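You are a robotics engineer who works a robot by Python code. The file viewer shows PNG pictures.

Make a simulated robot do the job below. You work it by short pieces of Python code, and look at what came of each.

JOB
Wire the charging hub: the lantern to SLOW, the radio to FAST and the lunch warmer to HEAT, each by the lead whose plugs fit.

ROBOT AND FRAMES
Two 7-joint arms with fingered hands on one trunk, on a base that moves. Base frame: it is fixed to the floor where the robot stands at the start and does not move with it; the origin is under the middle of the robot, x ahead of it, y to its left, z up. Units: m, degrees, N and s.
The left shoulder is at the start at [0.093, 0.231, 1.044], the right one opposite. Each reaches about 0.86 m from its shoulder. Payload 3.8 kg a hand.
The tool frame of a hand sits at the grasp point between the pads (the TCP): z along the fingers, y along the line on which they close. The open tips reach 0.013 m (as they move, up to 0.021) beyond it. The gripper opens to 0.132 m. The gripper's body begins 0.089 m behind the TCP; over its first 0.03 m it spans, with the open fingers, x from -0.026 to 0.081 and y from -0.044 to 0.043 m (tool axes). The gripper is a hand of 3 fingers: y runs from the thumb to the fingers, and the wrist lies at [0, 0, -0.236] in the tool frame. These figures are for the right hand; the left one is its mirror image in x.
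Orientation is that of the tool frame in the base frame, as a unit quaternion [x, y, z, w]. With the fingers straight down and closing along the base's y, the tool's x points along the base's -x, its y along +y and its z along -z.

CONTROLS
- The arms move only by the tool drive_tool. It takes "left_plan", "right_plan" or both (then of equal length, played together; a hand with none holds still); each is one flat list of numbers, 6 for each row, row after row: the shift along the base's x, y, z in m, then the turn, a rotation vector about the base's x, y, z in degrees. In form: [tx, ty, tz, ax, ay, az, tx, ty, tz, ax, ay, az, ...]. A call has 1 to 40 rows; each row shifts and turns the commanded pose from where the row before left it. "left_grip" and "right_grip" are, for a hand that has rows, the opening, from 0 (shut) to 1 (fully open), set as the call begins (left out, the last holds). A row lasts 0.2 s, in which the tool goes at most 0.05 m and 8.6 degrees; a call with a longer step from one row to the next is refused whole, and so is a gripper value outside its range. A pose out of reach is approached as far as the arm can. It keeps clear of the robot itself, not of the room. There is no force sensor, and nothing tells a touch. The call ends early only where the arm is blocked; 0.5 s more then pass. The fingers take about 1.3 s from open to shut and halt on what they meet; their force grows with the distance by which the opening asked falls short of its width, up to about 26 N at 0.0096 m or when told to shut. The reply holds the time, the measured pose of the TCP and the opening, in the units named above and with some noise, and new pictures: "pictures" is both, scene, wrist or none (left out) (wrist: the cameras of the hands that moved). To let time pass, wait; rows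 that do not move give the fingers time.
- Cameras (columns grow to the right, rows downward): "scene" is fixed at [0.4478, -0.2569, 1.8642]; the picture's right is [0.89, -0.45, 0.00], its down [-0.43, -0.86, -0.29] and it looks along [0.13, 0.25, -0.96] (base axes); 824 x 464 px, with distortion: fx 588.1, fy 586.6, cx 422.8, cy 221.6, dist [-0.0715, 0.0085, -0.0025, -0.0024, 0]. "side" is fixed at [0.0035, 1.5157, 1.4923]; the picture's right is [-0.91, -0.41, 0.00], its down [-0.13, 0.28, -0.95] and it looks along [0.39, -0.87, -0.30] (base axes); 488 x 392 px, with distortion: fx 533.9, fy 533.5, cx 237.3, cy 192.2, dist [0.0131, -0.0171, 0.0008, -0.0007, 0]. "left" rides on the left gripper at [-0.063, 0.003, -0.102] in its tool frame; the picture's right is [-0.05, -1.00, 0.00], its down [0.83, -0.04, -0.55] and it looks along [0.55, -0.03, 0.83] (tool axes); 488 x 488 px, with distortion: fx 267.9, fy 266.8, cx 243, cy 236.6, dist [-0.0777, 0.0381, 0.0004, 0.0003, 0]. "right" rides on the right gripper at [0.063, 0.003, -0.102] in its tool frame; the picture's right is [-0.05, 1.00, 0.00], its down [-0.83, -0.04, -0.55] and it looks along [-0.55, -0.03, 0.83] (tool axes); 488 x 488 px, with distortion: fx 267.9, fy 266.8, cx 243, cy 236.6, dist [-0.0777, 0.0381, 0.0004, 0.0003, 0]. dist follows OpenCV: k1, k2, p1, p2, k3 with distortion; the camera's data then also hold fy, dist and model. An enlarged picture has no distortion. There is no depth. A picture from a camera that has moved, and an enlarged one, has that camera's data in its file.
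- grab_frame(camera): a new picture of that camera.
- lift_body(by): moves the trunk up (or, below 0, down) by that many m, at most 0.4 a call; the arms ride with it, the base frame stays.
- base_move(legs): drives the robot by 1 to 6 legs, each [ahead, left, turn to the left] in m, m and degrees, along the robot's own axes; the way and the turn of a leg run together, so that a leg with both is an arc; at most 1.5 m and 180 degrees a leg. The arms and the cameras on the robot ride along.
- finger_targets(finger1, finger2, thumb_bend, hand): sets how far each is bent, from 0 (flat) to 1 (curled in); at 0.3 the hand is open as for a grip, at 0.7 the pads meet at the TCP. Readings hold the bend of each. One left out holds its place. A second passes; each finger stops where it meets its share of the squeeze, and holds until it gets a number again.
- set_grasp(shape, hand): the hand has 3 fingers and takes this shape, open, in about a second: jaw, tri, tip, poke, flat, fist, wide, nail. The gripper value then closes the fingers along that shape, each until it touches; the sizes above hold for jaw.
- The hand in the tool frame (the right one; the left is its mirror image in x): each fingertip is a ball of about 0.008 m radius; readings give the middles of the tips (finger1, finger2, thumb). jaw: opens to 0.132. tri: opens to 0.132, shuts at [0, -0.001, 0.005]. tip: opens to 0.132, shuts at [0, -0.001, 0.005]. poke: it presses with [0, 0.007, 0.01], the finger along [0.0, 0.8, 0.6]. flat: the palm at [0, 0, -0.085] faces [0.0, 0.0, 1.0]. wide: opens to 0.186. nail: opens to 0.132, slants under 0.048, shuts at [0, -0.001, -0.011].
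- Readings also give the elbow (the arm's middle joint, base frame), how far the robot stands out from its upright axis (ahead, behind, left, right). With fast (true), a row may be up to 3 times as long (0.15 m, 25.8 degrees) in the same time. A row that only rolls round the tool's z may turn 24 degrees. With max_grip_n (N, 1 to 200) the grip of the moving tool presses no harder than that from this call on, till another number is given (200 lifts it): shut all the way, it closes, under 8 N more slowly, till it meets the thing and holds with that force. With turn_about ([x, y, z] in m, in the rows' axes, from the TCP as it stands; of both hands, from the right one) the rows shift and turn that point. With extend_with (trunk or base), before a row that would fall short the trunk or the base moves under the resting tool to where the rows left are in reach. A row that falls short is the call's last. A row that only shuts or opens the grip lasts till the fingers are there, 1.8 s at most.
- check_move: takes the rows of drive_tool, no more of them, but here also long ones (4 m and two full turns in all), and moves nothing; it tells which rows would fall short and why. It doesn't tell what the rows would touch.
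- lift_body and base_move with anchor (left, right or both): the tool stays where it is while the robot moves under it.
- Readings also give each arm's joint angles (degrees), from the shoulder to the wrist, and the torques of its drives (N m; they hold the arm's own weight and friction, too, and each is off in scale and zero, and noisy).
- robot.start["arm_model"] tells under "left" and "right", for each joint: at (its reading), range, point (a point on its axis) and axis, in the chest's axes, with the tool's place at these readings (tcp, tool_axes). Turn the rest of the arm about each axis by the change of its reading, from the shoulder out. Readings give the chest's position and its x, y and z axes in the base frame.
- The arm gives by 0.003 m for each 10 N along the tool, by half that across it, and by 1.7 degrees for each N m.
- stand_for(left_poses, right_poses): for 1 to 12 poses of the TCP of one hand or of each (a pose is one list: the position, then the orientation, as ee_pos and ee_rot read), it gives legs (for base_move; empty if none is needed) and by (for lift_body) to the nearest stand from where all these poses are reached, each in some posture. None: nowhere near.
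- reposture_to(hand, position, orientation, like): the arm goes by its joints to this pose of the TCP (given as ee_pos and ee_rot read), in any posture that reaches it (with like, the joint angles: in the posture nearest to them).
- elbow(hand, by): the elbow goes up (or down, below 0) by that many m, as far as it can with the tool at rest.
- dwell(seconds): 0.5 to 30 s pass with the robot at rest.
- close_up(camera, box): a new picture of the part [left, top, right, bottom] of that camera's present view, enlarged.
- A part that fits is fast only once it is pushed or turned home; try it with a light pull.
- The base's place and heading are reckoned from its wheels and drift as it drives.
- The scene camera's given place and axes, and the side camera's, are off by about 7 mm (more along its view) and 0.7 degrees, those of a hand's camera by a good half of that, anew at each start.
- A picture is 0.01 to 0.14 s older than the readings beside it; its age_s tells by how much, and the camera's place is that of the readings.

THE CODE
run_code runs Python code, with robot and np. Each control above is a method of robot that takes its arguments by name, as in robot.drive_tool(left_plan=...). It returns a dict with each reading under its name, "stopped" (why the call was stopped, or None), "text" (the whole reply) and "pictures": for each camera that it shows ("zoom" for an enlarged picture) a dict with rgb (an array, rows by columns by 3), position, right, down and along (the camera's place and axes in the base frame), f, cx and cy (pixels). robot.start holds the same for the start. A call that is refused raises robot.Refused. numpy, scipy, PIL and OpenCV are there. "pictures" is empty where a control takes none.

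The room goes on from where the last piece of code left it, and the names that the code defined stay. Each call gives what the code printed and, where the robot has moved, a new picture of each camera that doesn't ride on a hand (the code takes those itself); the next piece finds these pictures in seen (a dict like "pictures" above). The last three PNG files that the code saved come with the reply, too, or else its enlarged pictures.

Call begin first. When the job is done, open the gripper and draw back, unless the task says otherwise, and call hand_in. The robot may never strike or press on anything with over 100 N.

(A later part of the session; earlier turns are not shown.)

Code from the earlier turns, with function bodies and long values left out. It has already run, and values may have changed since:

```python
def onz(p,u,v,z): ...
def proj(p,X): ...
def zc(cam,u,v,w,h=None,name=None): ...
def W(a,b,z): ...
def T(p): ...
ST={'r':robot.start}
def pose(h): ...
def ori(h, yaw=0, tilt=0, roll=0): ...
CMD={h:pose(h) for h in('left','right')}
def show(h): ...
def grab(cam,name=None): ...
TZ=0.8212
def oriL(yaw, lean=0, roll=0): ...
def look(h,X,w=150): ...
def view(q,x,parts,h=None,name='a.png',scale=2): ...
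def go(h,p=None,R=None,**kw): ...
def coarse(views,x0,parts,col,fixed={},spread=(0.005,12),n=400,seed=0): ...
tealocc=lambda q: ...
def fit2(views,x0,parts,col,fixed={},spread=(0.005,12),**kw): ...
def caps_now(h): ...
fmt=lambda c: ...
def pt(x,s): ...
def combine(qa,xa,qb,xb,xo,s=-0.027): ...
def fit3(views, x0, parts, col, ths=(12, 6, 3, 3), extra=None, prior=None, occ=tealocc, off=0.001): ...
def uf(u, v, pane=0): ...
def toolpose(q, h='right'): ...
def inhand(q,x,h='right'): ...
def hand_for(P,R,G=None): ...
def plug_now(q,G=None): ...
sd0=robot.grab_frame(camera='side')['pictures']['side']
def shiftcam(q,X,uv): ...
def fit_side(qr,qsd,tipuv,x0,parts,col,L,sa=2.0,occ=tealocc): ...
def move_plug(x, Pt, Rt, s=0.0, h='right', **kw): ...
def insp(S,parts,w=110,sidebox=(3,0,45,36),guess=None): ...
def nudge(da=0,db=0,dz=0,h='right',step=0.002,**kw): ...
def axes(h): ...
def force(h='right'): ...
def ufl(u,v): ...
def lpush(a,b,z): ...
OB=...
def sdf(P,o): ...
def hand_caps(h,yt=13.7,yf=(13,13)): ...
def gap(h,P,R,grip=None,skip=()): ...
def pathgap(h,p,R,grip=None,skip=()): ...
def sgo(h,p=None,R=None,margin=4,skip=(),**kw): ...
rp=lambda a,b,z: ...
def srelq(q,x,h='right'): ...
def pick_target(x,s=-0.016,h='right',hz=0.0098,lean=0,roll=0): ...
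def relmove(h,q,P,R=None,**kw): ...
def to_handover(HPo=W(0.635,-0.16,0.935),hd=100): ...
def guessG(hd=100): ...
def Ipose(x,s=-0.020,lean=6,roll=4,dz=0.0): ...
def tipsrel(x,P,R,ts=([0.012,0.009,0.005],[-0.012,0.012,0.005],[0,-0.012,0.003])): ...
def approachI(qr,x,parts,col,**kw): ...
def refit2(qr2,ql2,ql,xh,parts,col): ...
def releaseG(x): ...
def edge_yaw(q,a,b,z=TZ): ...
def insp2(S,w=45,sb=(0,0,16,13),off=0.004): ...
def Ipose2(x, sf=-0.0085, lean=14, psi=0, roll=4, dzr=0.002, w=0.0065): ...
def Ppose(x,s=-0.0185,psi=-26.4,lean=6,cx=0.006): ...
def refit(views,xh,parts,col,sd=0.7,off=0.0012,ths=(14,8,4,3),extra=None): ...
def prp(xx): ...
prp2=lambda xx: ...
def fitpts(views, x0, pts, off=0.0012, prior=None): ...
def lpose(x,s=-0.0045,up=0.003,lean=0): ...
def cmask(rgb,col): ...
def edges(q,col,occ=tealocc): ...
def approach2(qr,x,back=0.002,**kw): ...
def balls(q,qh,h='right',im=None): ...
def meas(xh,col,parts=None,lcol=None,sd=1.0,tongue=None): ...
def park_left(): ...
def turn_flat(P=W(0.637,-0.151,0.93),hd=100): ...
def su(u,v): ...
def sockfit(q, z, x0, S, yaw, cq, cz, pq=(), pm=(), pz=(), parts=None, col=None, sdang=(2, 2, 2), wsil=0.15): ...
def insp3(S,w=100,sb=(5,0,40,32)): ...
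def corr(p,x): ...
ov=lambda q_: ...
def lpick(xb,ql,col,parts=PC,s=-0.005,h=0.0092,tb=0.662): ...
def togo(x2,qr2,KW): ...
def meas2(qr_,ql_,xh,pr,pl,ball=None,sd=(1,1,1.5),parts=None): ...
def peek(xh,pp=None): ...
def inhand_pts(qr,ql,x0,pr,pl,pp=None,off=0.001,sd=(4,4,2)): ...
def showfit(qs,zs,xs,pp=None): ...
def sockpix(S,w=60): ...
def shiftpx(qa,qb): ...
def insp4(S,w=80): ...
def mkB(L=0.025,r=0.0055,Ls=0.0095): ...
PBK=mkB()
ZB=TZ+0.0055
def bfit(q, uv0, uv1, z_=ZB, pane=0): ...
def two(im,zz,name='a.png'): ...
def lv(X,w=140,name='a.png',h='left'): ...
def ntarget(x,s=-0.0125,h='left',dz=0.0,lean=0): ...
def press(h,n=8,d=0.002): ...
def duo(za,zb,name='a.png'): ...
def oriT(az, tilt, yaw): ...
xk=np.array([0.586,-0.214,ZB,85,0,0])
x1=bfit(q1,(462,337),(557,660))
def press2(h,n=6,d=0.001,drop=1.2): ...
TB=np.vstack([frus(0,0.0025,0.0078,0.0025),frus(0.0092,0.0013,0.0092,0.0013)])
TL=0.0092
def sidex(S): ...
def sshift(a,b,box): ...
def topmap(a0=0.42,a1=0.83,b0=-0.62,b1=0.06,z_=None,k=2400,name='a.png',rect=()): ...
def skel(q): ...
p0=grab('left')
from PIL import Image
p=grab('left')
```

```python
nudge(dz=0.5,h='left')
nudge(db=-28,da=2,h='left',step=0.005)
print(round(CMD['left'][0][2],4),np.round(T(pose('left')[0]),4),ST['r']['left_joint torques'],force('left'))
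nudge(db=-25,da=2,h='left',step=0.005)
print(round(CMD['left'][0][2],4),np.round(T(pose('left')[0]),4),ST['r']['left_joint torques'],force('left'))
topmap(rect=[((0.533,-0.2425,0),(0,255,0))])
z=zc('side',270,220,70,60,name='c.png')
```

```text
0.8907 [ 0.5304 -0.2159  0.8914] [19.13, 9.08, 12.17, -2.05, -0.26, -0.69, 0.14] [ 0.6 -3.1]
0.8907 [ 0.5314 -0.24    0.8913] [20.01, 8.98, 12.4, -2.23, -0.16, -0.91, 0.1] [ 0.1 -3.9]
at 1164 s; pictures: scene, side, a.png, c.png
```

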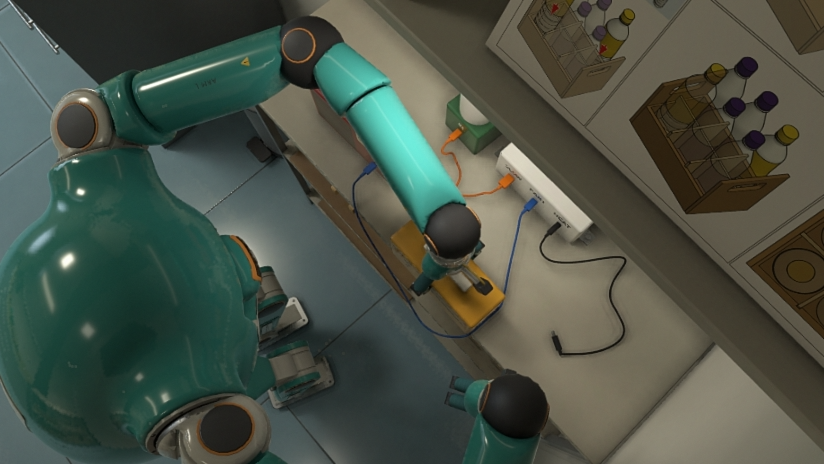

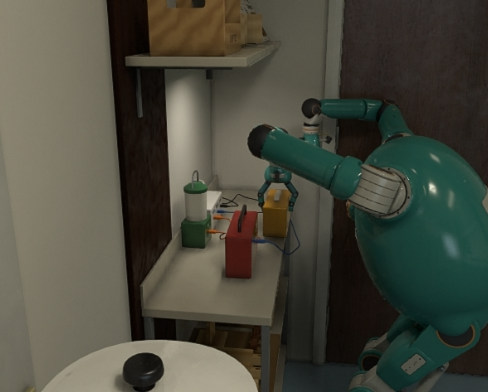

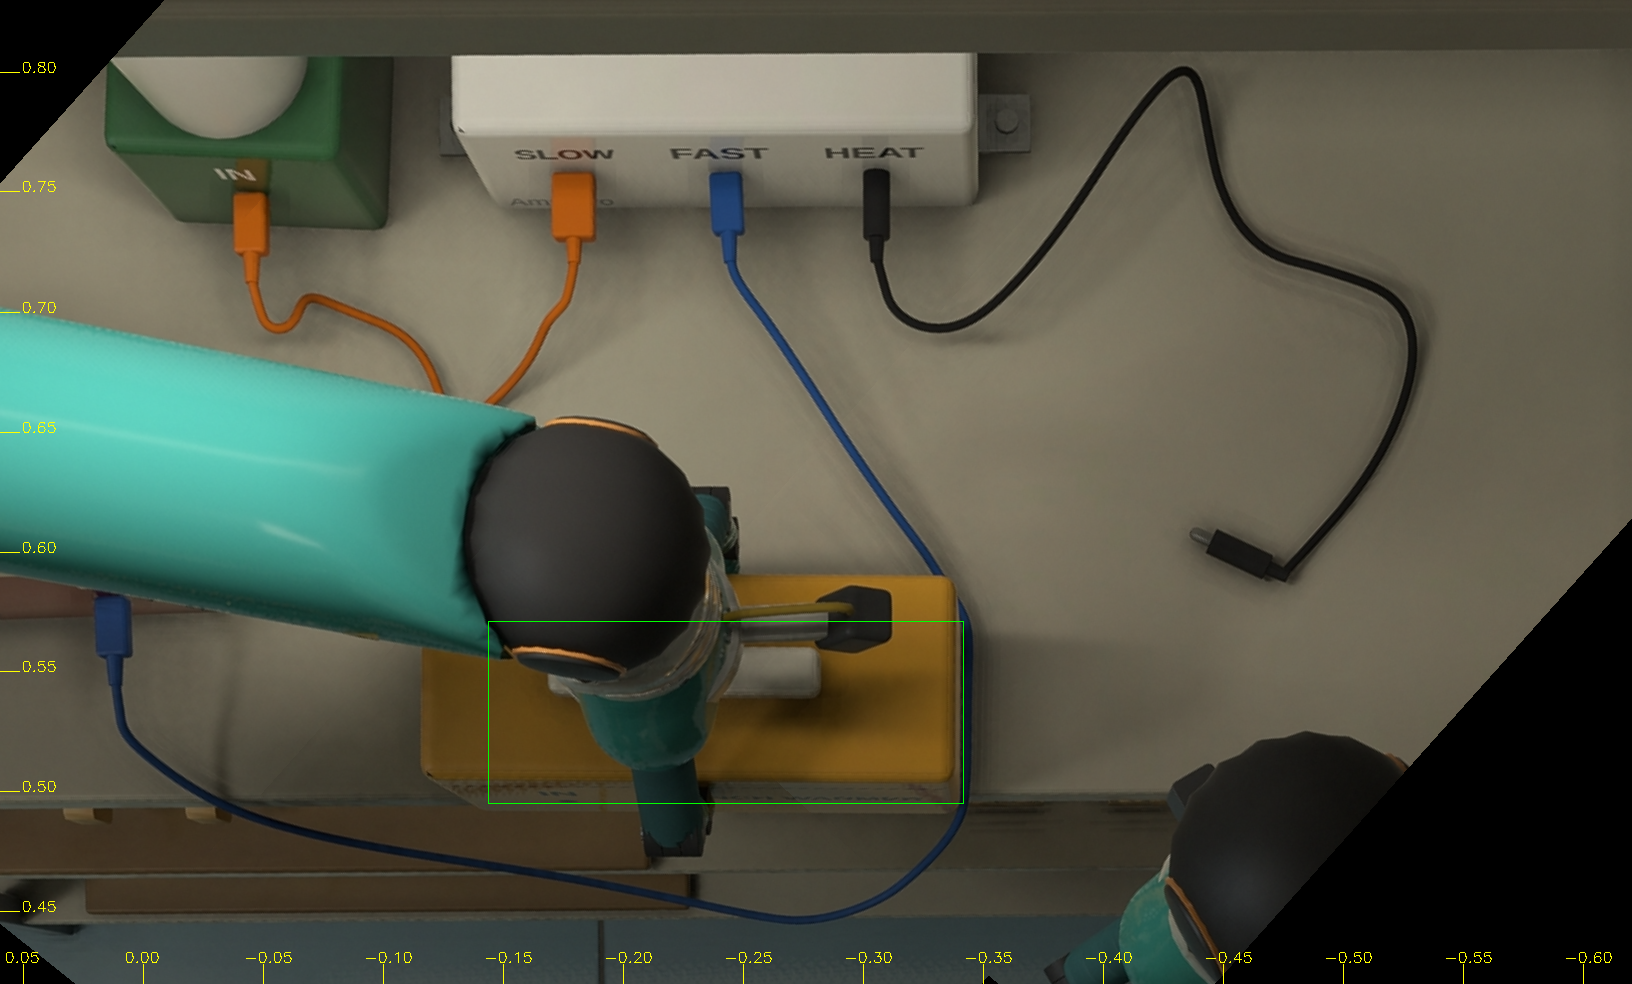

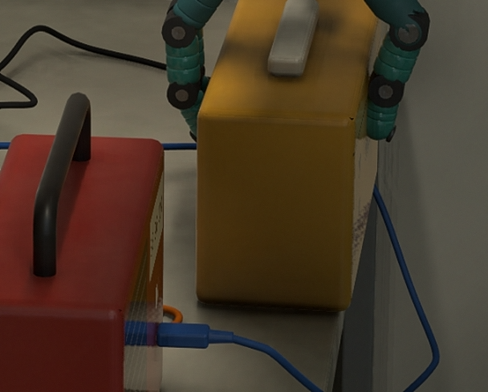

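```python
def hubz():
    u,v=proj(seen['scene'],W(0.725,-0.25,0.8615))[:2]
    return zc('scene',int(u),int(v),84,84)
zs=[hubz()['rgb']]
for da in (25,25):
    nudge(da=da,h='left',step=0.005)
    print(round(CMD['left'][0][2],4),np.round(T(pose('left')[0]),4),ST['r']['left_joint torques'],force('left'))
    zs.append(hubz()['rgb'])
Image.fromarray(np.hstack(zs)).save('b.png')
topmap(rect=[((0.583,-0.2425,0),(0,255,0))])
z=zc('side',250,220,80,70,name='c.png')
```

```text
0.8907 [ 0.5544 -0.2423  0.8932] [19.55, 13.37, 8.42, -2.25, -1.04, 0.14, 0.24] [4.5 0.3]
0.8907 [ 0.5787 -0.241   0.8934] [19.7, 12.22, 7.92, -2.37, -1.25, -0.03, 0.19] [ 5.4 -0. ]
at 1167 s; pictures: scene, side, a.png, c.png
```

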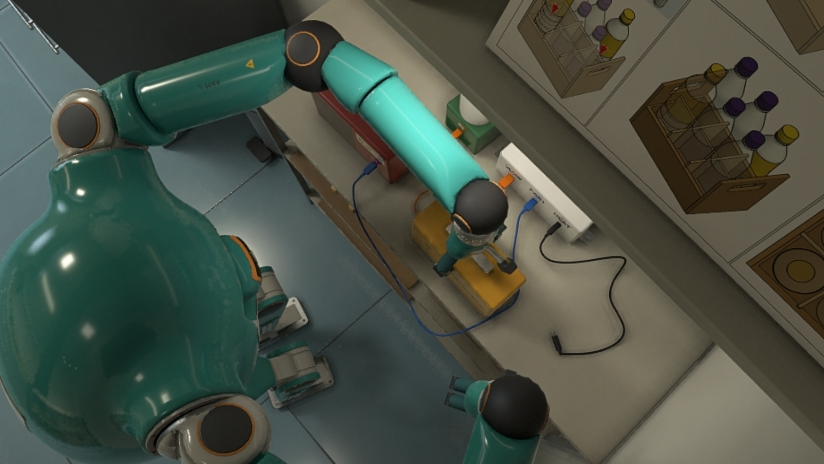

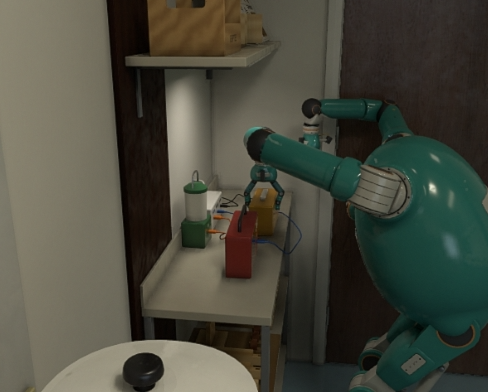

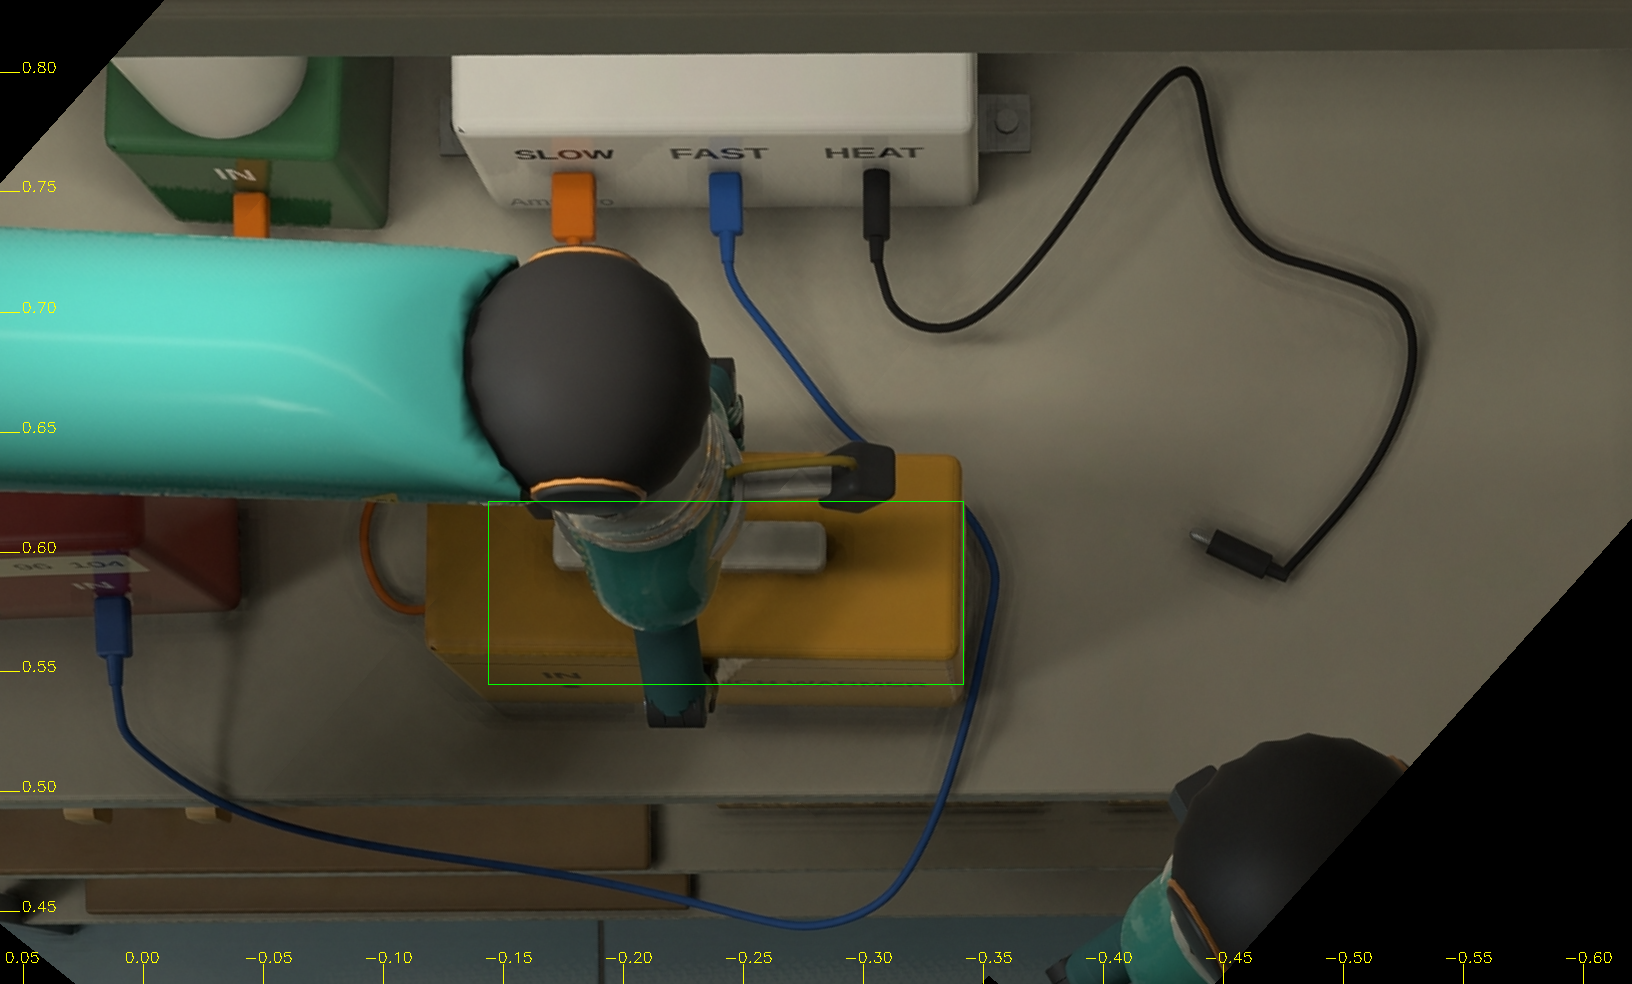

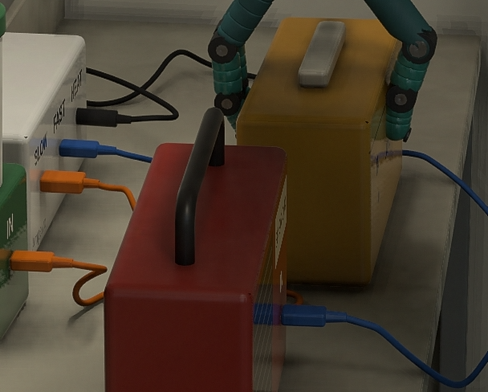

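```python
nudge(da=10,h='left',step=0.005)
for i in range(4):
    nudge(da=-2,h='left')
    print(np.round(T(CMD['left'][0]),4),np.round(T(pose('left')[0]),4),ST['r']['left_fingertips'],force('left'))
z=zc('side',255,220,60,55,name='c.png')
p=grab('left')
Image.fromarray(np.hstack([p0['rgb'],p['rgb']])).save('b.png')
```

```text
[ 0.591  -0.2425  0.8907] [ 0.5884 -0.2418  0.8929] [[-0.0119, 0.0428, 0.0049], [0.0119, 0.0425, 0.0048], [-0.0001, -0.0467, 0.0039]] [3.7 0.3]
[ 0.589  -0.2425  0.8907] [ 0.5889 -0.2415  0.8932] [[-0.0119, 0.0428, 0.0049], [0.0119, 0.0425, 0.0048], [-0.0001, -0.0467, 0.0039]] [2.1 0.9]
[ 0.587  -0.2425  0.8907] [ 0.586  -0.2424  0.8912] [[-0.0119, 0.0428, 0.0049], [0.0123, 0.0446, 0.0056], [-0.0001, -0.0456, 0.0044]] [-4.   1.4]
[ 0.585  -0.2425  0.8907] [ 0.5857 -0.2433  0.8917] [[-0.0124, 0.0437, 0.005], [0.0123, 0.0446, 0.0056], [-0.0001, -0.0456, 0.0044]] [-6.2  2.6]
at 1170 s; pictures: scene, side, c.png, b.png
```

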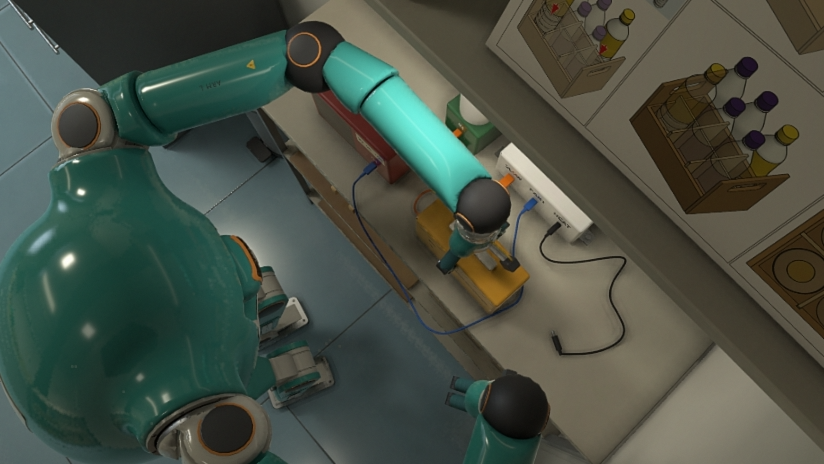

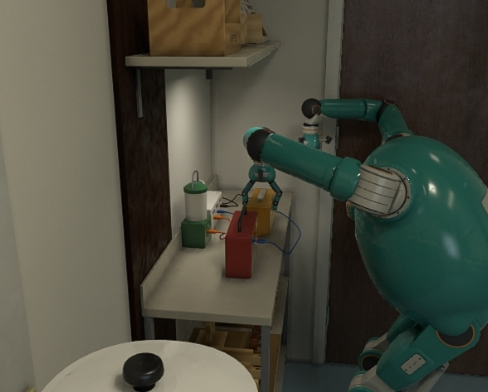

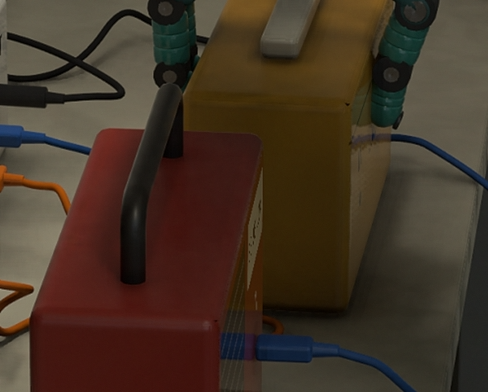

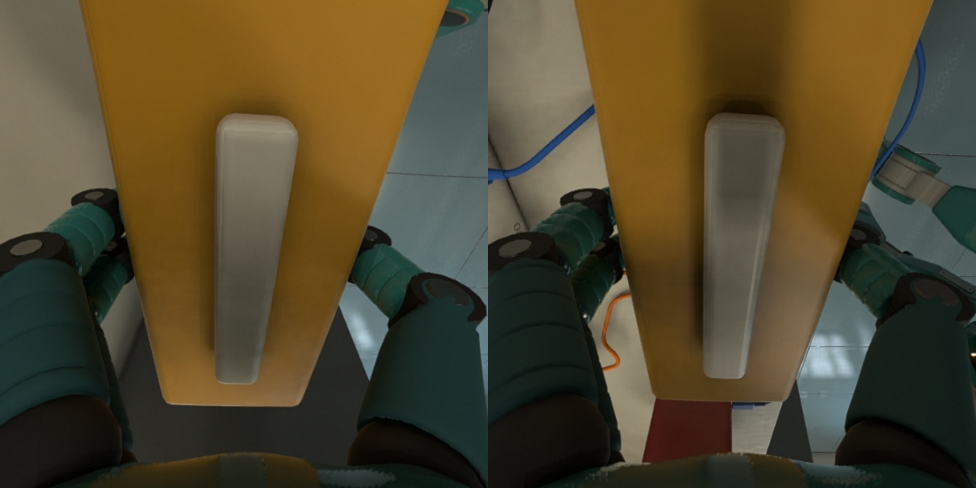

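```python
nudge(da=2.5,h='left')
print(force('left'))
go('left',grip=0.72)
nudge(dz=85,h='left',step=0.015)
pL=grab('left','b.png')
sgo('left',W(0.56,-0.02,1.07),oriL(110),skip=('warm',))
topmap(rect=[((0.586,-0.242,0),(0,255,0))])
z=zc('side',262,218,50,45,name='c.png')
```

```text
[-2.1  0.1]
left T [ 0.5866 -0.2425  0.8894] err mm [-0.9  0.  -1.3] rot err [-0.3  0.5  0.1] open 0.0923 J [128.2, 19.9, -90.3, 67.9, -71.9, 80.4, -92.3] elbow [0.546 0.054 1.167] stopped None
left T [ 0.5587 -0.0174  1.0725] err mm [-1.3  2.6  2.5] rot err [-0.7  0.2 -0.2] open 0.0923 J [143.0, 63.3, -84.9, 107.3, -57.1, 92.2, -70.6] elbow [0.534 0.282 1.276] stopped None
at 1177 s; pictures: scene, side, b.png, a.png, c.png
```

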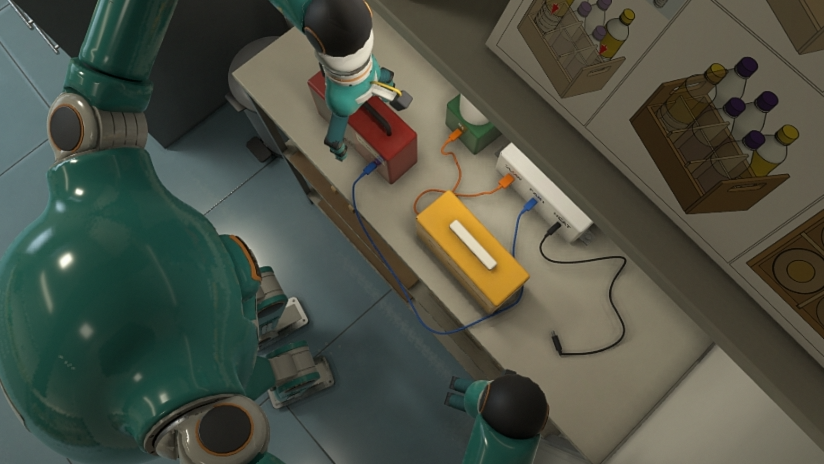

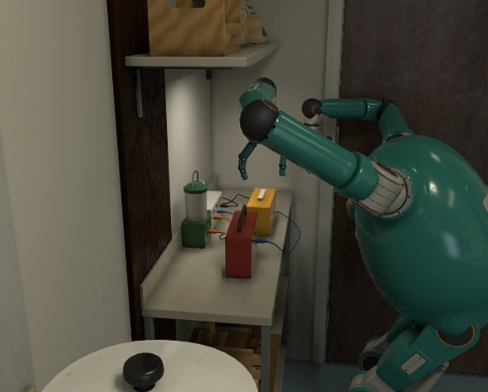

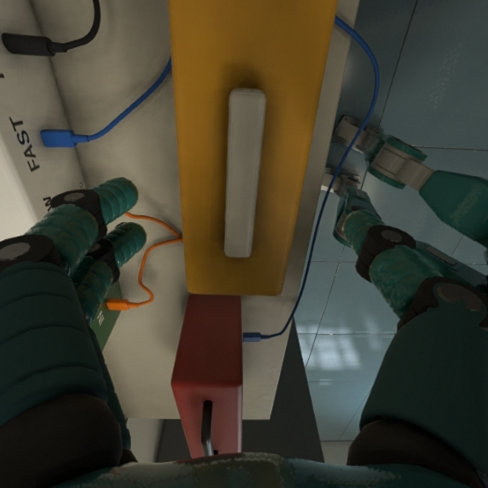

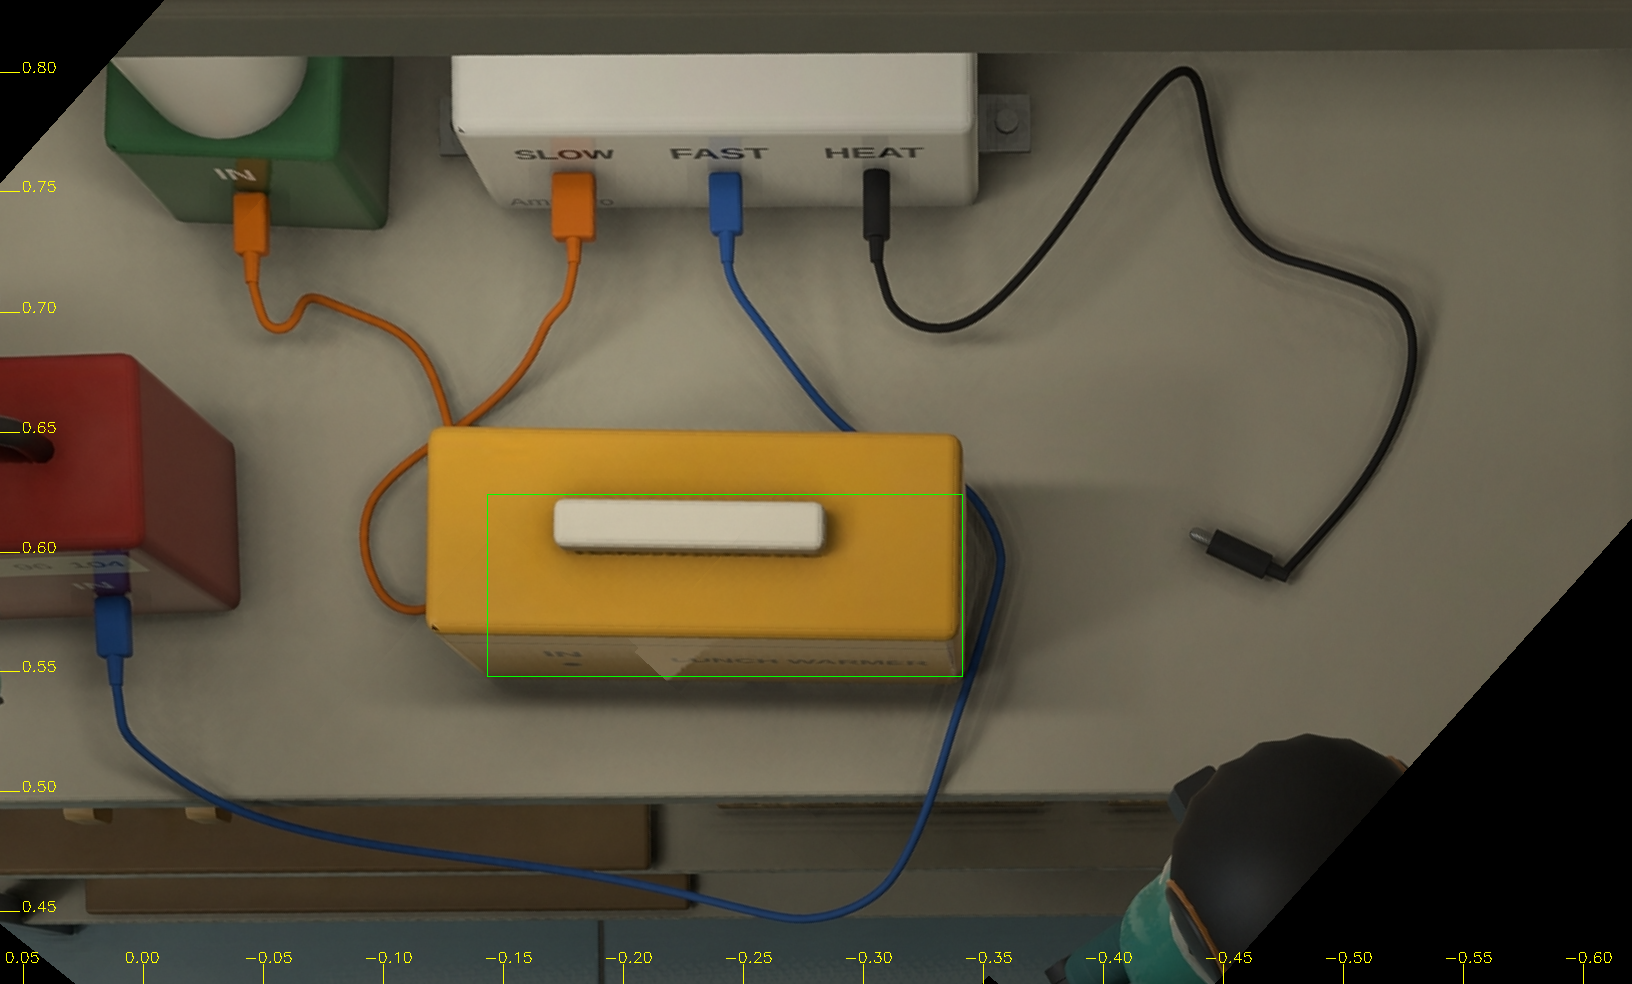

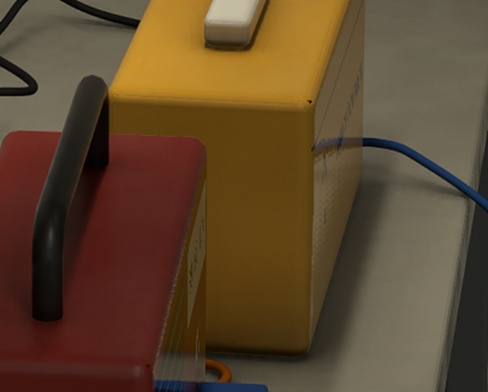

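```python
OB['warm']=((0.586,-0.242),-0.8,(0.039,0.1),(0.8212,0.935))
ps=grab('scene')
Sg=onz(ps,*proj(ps,W(0.553,-0.178,TZ))[:2],0.8615); print('socket guess',np.round(T(Sg),4))
sgo('right',W(0.44,-0.30,0.93),ori('right',10))
sgo('right',W(0.485,-0.185,0.875),ori('right',0))
qA=look('right',Sg,150)
view(qA,np.r_[Sg,0,0,0],[],name='a.png')
p=grab('right','b.png')
```

```text
socket guess [ 0.5457 -0.1853  0.8615]
right T [ 0.442  -0.3008  0.9301] err mm [ 2.  -0.8  0.1] rot err [-0.5  0.6  0.4] open 0.0212 J [94.8, 78.7, -51.3, 131.1, 102.1, -97.6, -39.2] elbow [ 0.279 -0.546  1.126] stopped None
right T [ 0.487  -0.1839  0.8755] err mm [2.  1.1 0.5] rot err [-0.   0.2  0.2] open 0.0212 J [99.8, 53.7, -62.9, 123.1, 90.5, -96.1, -14.2] elbow [ 0.387 -0.463  1.08 ] stopped None
at 1180 s; pictures: scene, side, a.png, b.png
```

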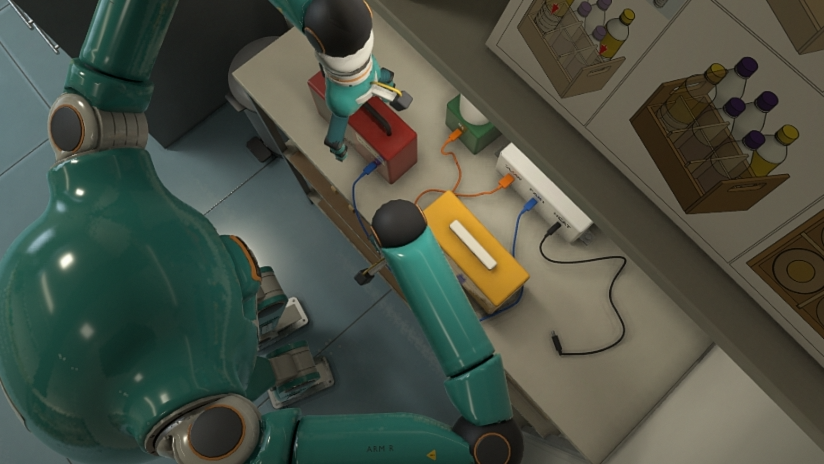

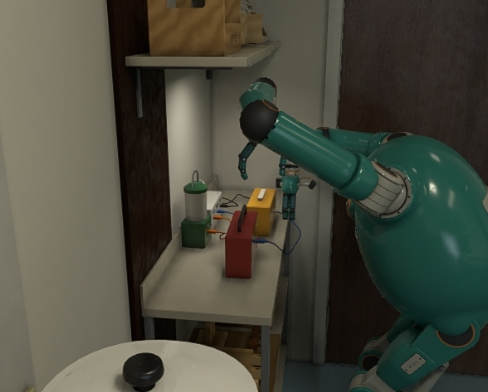

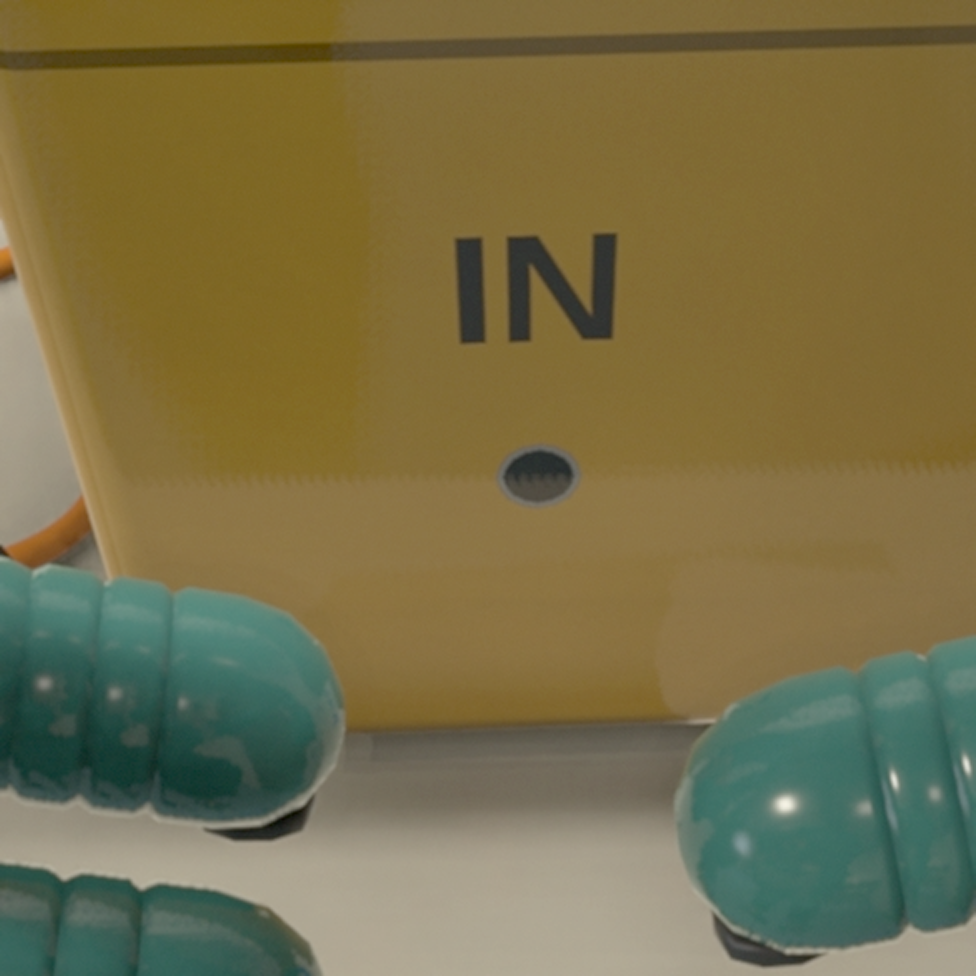

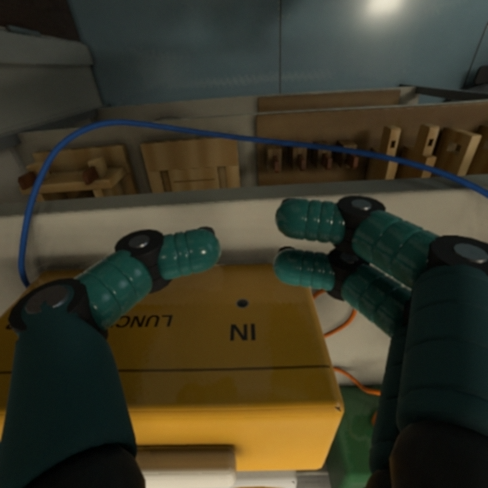

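```python
print(uf(539,476))
print('z=.8615',np.round(T(onz(qA,*uf(539,476),0.8615)),4))
for uv in [(370,728),(680,720)]:
    print('bottom',np.round(T(onz(qA,*uf(*uv),TZ)),4))
sgo('right',W(0.475,-0.185,0.845),ori('right',0,25),skip=('table',)) if False else None
print(np.round(ori('right',0,20),3))
zS=zc('side',*[int(t) for t in proj(sd0,Sg)[:2]],24,20,name='b.png')
```

```text
[217.75 249.25]
z=.8615 [ 0.5481 -0.1903  0.8615]
bottom [ 0.5508 -0.1707  0.8212]
bottom [ 0.5501 -0.207   0.8212]
[[-0.908 -0.259  0.33 ]
 [-0.243  0.966  0.089]
 [-0.342 -0.    -0.94 ]]
at 1180 s; pictures: b.png
```

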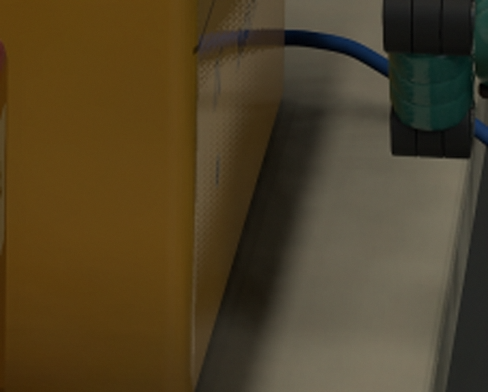

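```python
SW=W(0.548,-0.190,0.8615)
print('old xk',xk,np.round(T(xk[:3]),4),'x1',x1,'ZB',ZB,'TL',TL)
print(PBK,TB)
ps=grab('scene')
Pf=onz(ps,*proj(ps,W(0.6045,-0.4445,TZ))[:2],0.8267); Pt=onz(ps,*proj(ps,W(0.5900,-0.4765,TZ))[:2],0.8267)
d=T(Pf)-T(Pt); hd0=np.degrees(np.arctan2(d[1],d[0])); print(np.round(T(Pf),4),np.round(T(Pt),4),hd0)
```

```text
4 ],
       [ 0.    ,  0.0034, -0.0034],
       [ 0.    ,  0.004 , -0.0027],
       [ 0.    ,  0.0044, -0.0018],
       [ 0.    ,  0.0047, -0.0009],
       [-0.0007,  0.0055,  0.    ],
       [-0.0007,  0.0054,  0.0011],
       [-0.0007,  0.0051,  0.0021],
       [-0.0007,  0.0046,  0.0031],
       [-0.0007,  0.0039,  0.0039],
       [-0.0007,  0.0031,  0.0046],
       [-0.0007,  0.0021,  0.0051],
       [-0.0007,  0.0011,  0.0054],
       [-0.0007,  0.    ,  0.0055],
       [-0.0007, -0.0011,  0.0054],
       [-0.0007, -0.0021,  0.0051],
       [-0.0007, -0.0031,  0.0046],
       [-0.0007, -0.0039,  0.0039],
       [-0.0007, -0.0046,  0.0031],
       [-0.0007, -0.0051,  0.0021],
       [-0.0007, -0.0054,  0.0011],
       [-0.0007, -0.0055,  0.    ],
       [-0.0007, -0.0054, -0.0011],
       [-0.0007, -0.0051, -0.0021],
       [-0.0007, -0.0046, -0.0031],
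       [-0.0007, -0.0039, -0.0039],
       [-0.0007, -0.0031, -0.0046],
       [-0.0007, -0.0021, -0.0051],
       [-0.0007, -0.0011, -0.0054],
       [-0.0007, -0.    , -0.0055],
       [-0.0007,  0.0011, -0.0054],
       [-0.0007,  0.0021, -0.0051],
       [-0.0007,  0.0031, -0.0046],
       [-0.0007,  0.0039, -0.0039],
       [-0.0007,  0.0046, -0.0031],
       [-0.0007,  0.0051, -0.0021],
       [-0.0007,  0.0054, -0.0011],
       [-0.0243,  0.0055,  0.    ],
       [-0.0243,  0.0054,  0.0011],
       [-0.0243,  0.0051,  0.0021],
       [-0.0243,  0.0046,  0.0031],
       [-0.0243,  0.0039,  0.0039],
       [-0.0243,  0.0031,  0.0046],
       [-0.0243,  0.0021,  0.0051],
       [-0.0243,  0.0011,  0.0054],
       [-0.0243,  0.    ,  0.0055],
       [-0.0243, -0.0011,  0.0054],
       [-0.0243, -0.0021,  0.0051],
       [-0.0243, -0.0031,  0.0046],
       [-0.0243, -0.0039,  0.0039],
       [-0.0243, -0.0046,  0.0031],
       [-0.0243, -0.0051,  0.0021],
       [-0.0243, -0.0054,  0.0011],
       [-0.0243, -0.0055,  0.    ],
       [-0.0243, -0.0054, -0.0011],
       [-0.0243, -0.0051, -0.0021],
       [-0.0243, -0.0046, -0.0031],
       [-0.0243, -0.0039, -0.0039],
       [-0.0243, -0.0031, -0.0046],
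       [-0.0243, -0.0021, -0.0051],
       [-0.0243, -0.0011, -0.0054],
       [-0.0243, -0.    , -0.0055],
       [-0.0243,  0.0011, -0.0054],
       [-0.0243,  0.0021, -0.0051],
       [-0.0243,  0.0031, -0.0046],
       [-0.0243,  0.0039, -0.0039],
       [-0.0243,  0.0046, -0.0031],
       [-0.0243,  0.0051, -0.0021],
       [-0.0243,  0.0054, -0.0011],
       [-0.025 ,  0.0048,  0.    ],
       [-0.025 ,  0.0047,  0.0009],
       [-0.025 ,  0.0044,  0.0018],
       [-0.025 ,  0.004 ,  0.0027],
       [-0.025 ,  0.0034,  0.0034],
       [-0.025 ,  0.0027,  0.004 ],
       [-0.025 ,  0.0018,  0.0044],
       [-0.025 ,  0.0009,  0.0047],
       [-0.025 ,  0.    ,  0.0048],
       [-0.025 , -0.0009,  0.0047],
       [-0.025 , -0.0018,  0.0044],
       [-0.025 , -0.0027,  0.004 ],
       [-0.025 , -0.0034,  0.0034],
       [-0.025 , -0.004 ,  0.0027],
       [-0.025 , -0.0044,  0.0018],
       [-0.025 , -0.0047,  0.0009],
       [-0.025 , -0.0048,  0.    ],
       [-0.025 , -0.0047, -0.0009],
       [-0.025 , -0.0044, -0.0018],
       [-0.025 , -0.004 , -0.0027],
       [-0.025 , -0.0034, -0.0034],
       [-0.025 , -0.0027, -0.004 ],
       [-0.025 , -0.0018, -0.0044],
       [-0.025 , -0.0009, -0.0047],
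       [-0.025 , -0.    , -0.0048],
       [-0.025 ,  0.0009, -0.0047],
       [-0.025 ,  0.0018, -0.0044],
       [-0.025 ,  0.0027, -0.004 ],
       [-0.025 ,  0.0034, -0.0034],
       [-0.025 ,  0.004 , -0.0027],
       [-0.025 ,  0.0044, -0.0018],
       [-0.025 ,  0.0047, -0.0009]]), array([[-0.025 ,  0.0032,  0.    ],
       [-0.025 ,  0.0031,  0.0008],
       [-0.025 ,  0.0028,  0.0016],
       [-0.025 ,  0.0023,  0.0023],
       [-0.025 ,  0.0016,  0.0028],
       [-0.025 ,  0.0008,  0.0031],
       [-0.025 ,  0.    ,  0.0032],
       [-0.025 , -0.0008,  0.0031],
       [-0.025 , -0.0016,  0.0028],
       [-0.025 , -0.0023,  0.0023],
       [-0.025 , -0.0028,  0.0016],
       [-0.025 , -0.0031,  0.0008],
       [-0.025 , -0.0032,  0.    ],
       [-0.025 , -0.0031, -0.0008],
       [-0.025 , -0.0028, -0.0016],
       [-0.025 , -0.0023, -0.0023],
       [-0.025 , -0.0016, -0.0028],
       [-0.025 , -0.0008, -0.0031],
       [-0.025 , -0.    , -0.0032],
       [-0.025 ,  0.0008, -0.0031],
       [-0.025 ,  0.0016, -0.0028],
       [-0.025 ,  0.0023, -0.0023],
       [-0.025 ,  0.0028, -0.0016],
       [-0.025 ,  0.0031, -0.0008],
       [-0.0345,  0.0025,  0.    ],
       [-0.0345,  0.0024,  0.0006],
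       [-0.0345,  0.0022,  0.0012],
       [-0.0345,  0.0018,  0.0018],
       [-0.0345,  0.0013,  0.0022],
       [-0.0345,  0.0006,  0.0024],
       [-0.0345,  0.    ,  0.0025],
       [-0.0345, -0.0006,  0.0024],
       [-0.0345, -0.0012,  0.0022],
       [-0.0345, -0.0018,  0.0018],
       [-0.0345, -0.0022,  0.0013],
       [-0.0345, -0.0024,  0.0006],
       [-0.0345, -0.0025,  0.    ],
       [-0.0345, -0.0024, -0.0006],
       [-0.0345, -0.0022, -0.0012],
       [-0.0345, -0.0018, -0.0018],
       [-0.0345, -0.0013, -0.0022],
       [-0.0345, -0.0006, -0.0024],
       [-0.0345, -0.    , -0.0025],
       [-0.0345,  0.0006, -0.0024],
       [-0.0345,  0.0012, -0.0022],
       [-0.0345,  0.0018, -0.0018],
       [-0.0345,  0.0022, -0.0013],
       [-0.0345,  0.0024, -0.0006]])] [[ 0.      0.0025  0.    ]
 [ 0.      0.0024  0.0006]
 [ 0.      0.0022  0.0012]
 [ 0.      0.0018  0.0018]
 [ 0.      0.0013  0.0022]
 [ 0.      0.0006  0.0024]
 [ 0.      0.      0.0025]
 [ 0.     -0.0006  0.0024]
 [ 0.     -0.0012  0.0022]
 [ 0.     -0.0018  0.0018]
 [ 0.     -0.0022  0.0013]
 [ 0.     -0.0024  0.0006]
 [ 0.     -0.0025  0.    ]
 [ 0.     -0.0024 -0.0006]
 [ 0.     -0.0022 -0.0012]
 [ 0.     -0.0018 -0.0018]
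 [ 0.     -0.0013 -0.0022]
 [ 0.     -0.0006 -0.0024]
 [ 0.     -0.     -0.0025]
 [ 0.      0.0006 -0.0024]
 [ 0.      0.0012 -0.0022]
 [ 0.      0.0018 -0.0018]
 [ 0.      0.0022 -0.0013]
 [ 0.      0.0024 -0.0006]
 [ 0.0078  0.0025  0.    ]
 [ 0.0078  0.0024  0.0006]
 [ 0.0078  0.0022  0.0012]
 [ 0.0078  0.0018  0.0018]
 [ 0.0078  0.0013  0.0022]
 [ 0.0078  0.0006  0.0024]
 [ 0.0078  0.      0.0025]
 [ 0.0078 -0.0006  0.0024]
 [ 0.0078 -0.0012  0.0022]
 [ 0.0078 -0.0018  0.0018]
 [ 0.0078 -0.0022  0.0013]
 [ 0.0078 -0.0024  0.0006]
 [ 0.0078 -0.0025  0.    ]
 [ 0.0078 -0.0024 -0.0006]
 [ 0.0078 -0.0022 -0.0012]
 [ 0.0078 -0.0018 -0.0018]
 [ 0.0078 -0.0013 -0.0022]
 [ 0.0078 -0.0006 -0.0024]
 [ 0.0078 -0.     -0.0025]
 [ 0.0078  0.0006 -0.0024]
 [ 0.0078  0.0012 -0.0022]
 [ 0.0078  0.0018 -0.0018]
 [ 0.0078  0.0022 -0.0013]
 [ 0.0078  0.0024 -0.0006]
 [ 0.0092  0.0013  0.    ]
 [ 0.0092  0.0013  0.0003]
 [ 0.0092  0.0011  0.0006]
 [ 0.0092  0.0009  0.0009]
 [ 0.0092  0.0007  0.0011]
 [ 0.0092  0.0003  0.0013]
 [ 0.0092  0.      0.0013]
 [ 0.0092 -0.0003  0.0013]
 [ 0.0092 -0.0006  0.0011]
 [ 0.0092 -0.0009  0.0009]
 [ 0.0092 -0.0011  0.0007]
 [ 0.0092 -0.0013  0.0003]
 [ 0.0092 -0.0013  0.    ]
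 [ 0.0092 -0.0013 -0.0003]
 [ 0.0092 -0.0011 -0.0006]
 [ 0.0092 -0.0009 -0.0009]
 [ 0.0092 -0.0007 -0.0011]
 [ 0.0092 -0.0003 -0.0013]
 [ 0.0092 -0.     -0.0013]
 [ 0.0092  0.0003 -0.0013]
 [ 0.0092  0.0006 -0.0011]
 [ 0.0092  0.0009 -0.0009]
 [ 0.0092  0.0011 -0.0007]
 [ 0.0092  0.0013 -0.0003]
 [ 0.0092  0.0013  0.    ]
 [ 0.0092  0.0013  0.0003]
 [ 0.0092  0.0011  0.0006]
 [ 0.0092  0.0009  0.0009]
 [ 0.0092  0.0007  0.0011]
 [ 0.0092  0.0003  0.0013]
 [ 0.0092  0.      0.0013]
 [ 0.0092 -0.0003  0.0013]
 [ 0.0092 -0.0006  0.0011]
 [ 0.0092 -0.0009  0.0009]
 [ 0.0092 -0.0011  0.0007]
 [ 0.0092 -0.0013  0.0003]
 [ 0.0092 -0.0013  0.    ]
 [ 0.0092 -0.0013 -0.0003]
 [ 0.0092 -0.0011 -0.0006]
 [ 0.0092 -0.0009 -0.0009]
 [ 0.0092 -0.0007 -0.0011]
 [ 0.0092 -0.0003 -0.0013]
 [ 0.0092 -0.     -0.0013]
 [ 0.0092  0.0003 -0.0013]
 [ 0.0092  0.0006 -0.0011]
 [ 0.0092  0.0009 -0.0009]
 [ 0.0092  0.0011 -0.0007]
 [ 0.0092  0.0013 -0.0003]]
[ 0.6032 -0.4441  0.8267] [ 0.5888 -0.4759  0.8267] 65.62045815998447
at 1180 s; pictures: none, as the robot has not moved
```

```python
print('old xk',np.round(xk,4),np.round(T(xk[:3]),4),'x1',np.round(x1,4),'ZB',ZB,'TL',TL)
xk=np.r_[Pf,hd0,0,xk[5]] if len(xk)==6 else None
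print(xk)
tg,Rg=ntarget(xk,s=-0.0215,h='right')
print(np.round(T(tg),4)); print(np.round(Rg,3)); print(np.round(ori('right',hd0),3))
print(np.round(T(pt(xk,-0.0345)),4))
```

```text
old xk [ 0.586  -0.214   0.8267 85.      0.      0.    ] [ 0.5106 -0.3584  0.8267] x1 [ 0.5842 -0.2122  0.8267 96.8537  0.      0.    ] ZB 0.8267 TL 0.0092
[ 0.6976 -0.2728  0.8267 65.6205  0.      0.    ]
[ 0.6887 -0.2924  0.8199]
[[-0.163 -0.987  0.   ]
 [-0.987  0.163  0.   ]
 [ 0.     0.    -1.   ]]
[[-0.163 -0.987  0.   ]
 [-0.987  0.163  0.   ]
 [ 0.     0.    -1.   ]]
[ 0.6834 -0.3043  0.8267]
at 1180 s; pictures: none, as the robot has not moved
```

```python
xk=np.r_[T(Pf),hd0,0,0]
tg,Rg=ntarget(xk,s=-0.0215,h='right')
print(np.round(T(tg),4))
Z=np.array([0,0,1.])
sgo('right',W(0.45,-0.25,0.93),ori('right',10))
sgo('right',W(0.47,-0.42,0.95),ori('right',40))
sgo('right',tg+Z*0.09,Rg)
sgo('right',tg+Z*0.025,Rg,skip=('table',))
q1=look('right',pt(xk,-0.015),170); view(q1,xk,PBK+[TB])
```

```text
[ 0.5943 -0.4637  0.8199]
right T [ 0.4536 -0.251   0.9304] err mm [ 3.6 -1.   0.4] rot err [-0.   0.1  0.2] open 0.0212 J [99.5, 68.8, -54.3, 130.2, 100.6, -98.6, -30.0] elbow [ 0.328 -0.518  1.114] stopped None
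right T [ 0.4718 -0.4219  0.9502] err mm [ 1.8 -1.9  0.2] rot err [-0.5  0.2  0.2] open 0.0212 J [88.4, 90.4, -47.6, 115.4, 101.9, -98.1, -95.9] elbow [ 0.214 -0.564  1.141] stopped None
right T [ 0.5942 -0.4685  0.9097] err mm [-0.2 -4.9 -0.2] rot err [-0.4  0.6  0.3] open 0.0212 J [94.3, 71.9, -54.8, 83.3, 89.5, -99.2, -137.7] elbow [ 0.308 -0.533  1.102] stopped None
right T [ 0.5964 -0.4671  0.8423] err mm [ 2.1 -3.4 -2.6] rot err [-0.5  0.2  0.1] open 0.0212 J [87.0, 69.4, -56.8, 83.3, 85.7, -91.3, -137.7] elbow [ 0.306 -0.528  1.076] stopped None
at 1185 s; pictures: scene, side, a.png
```

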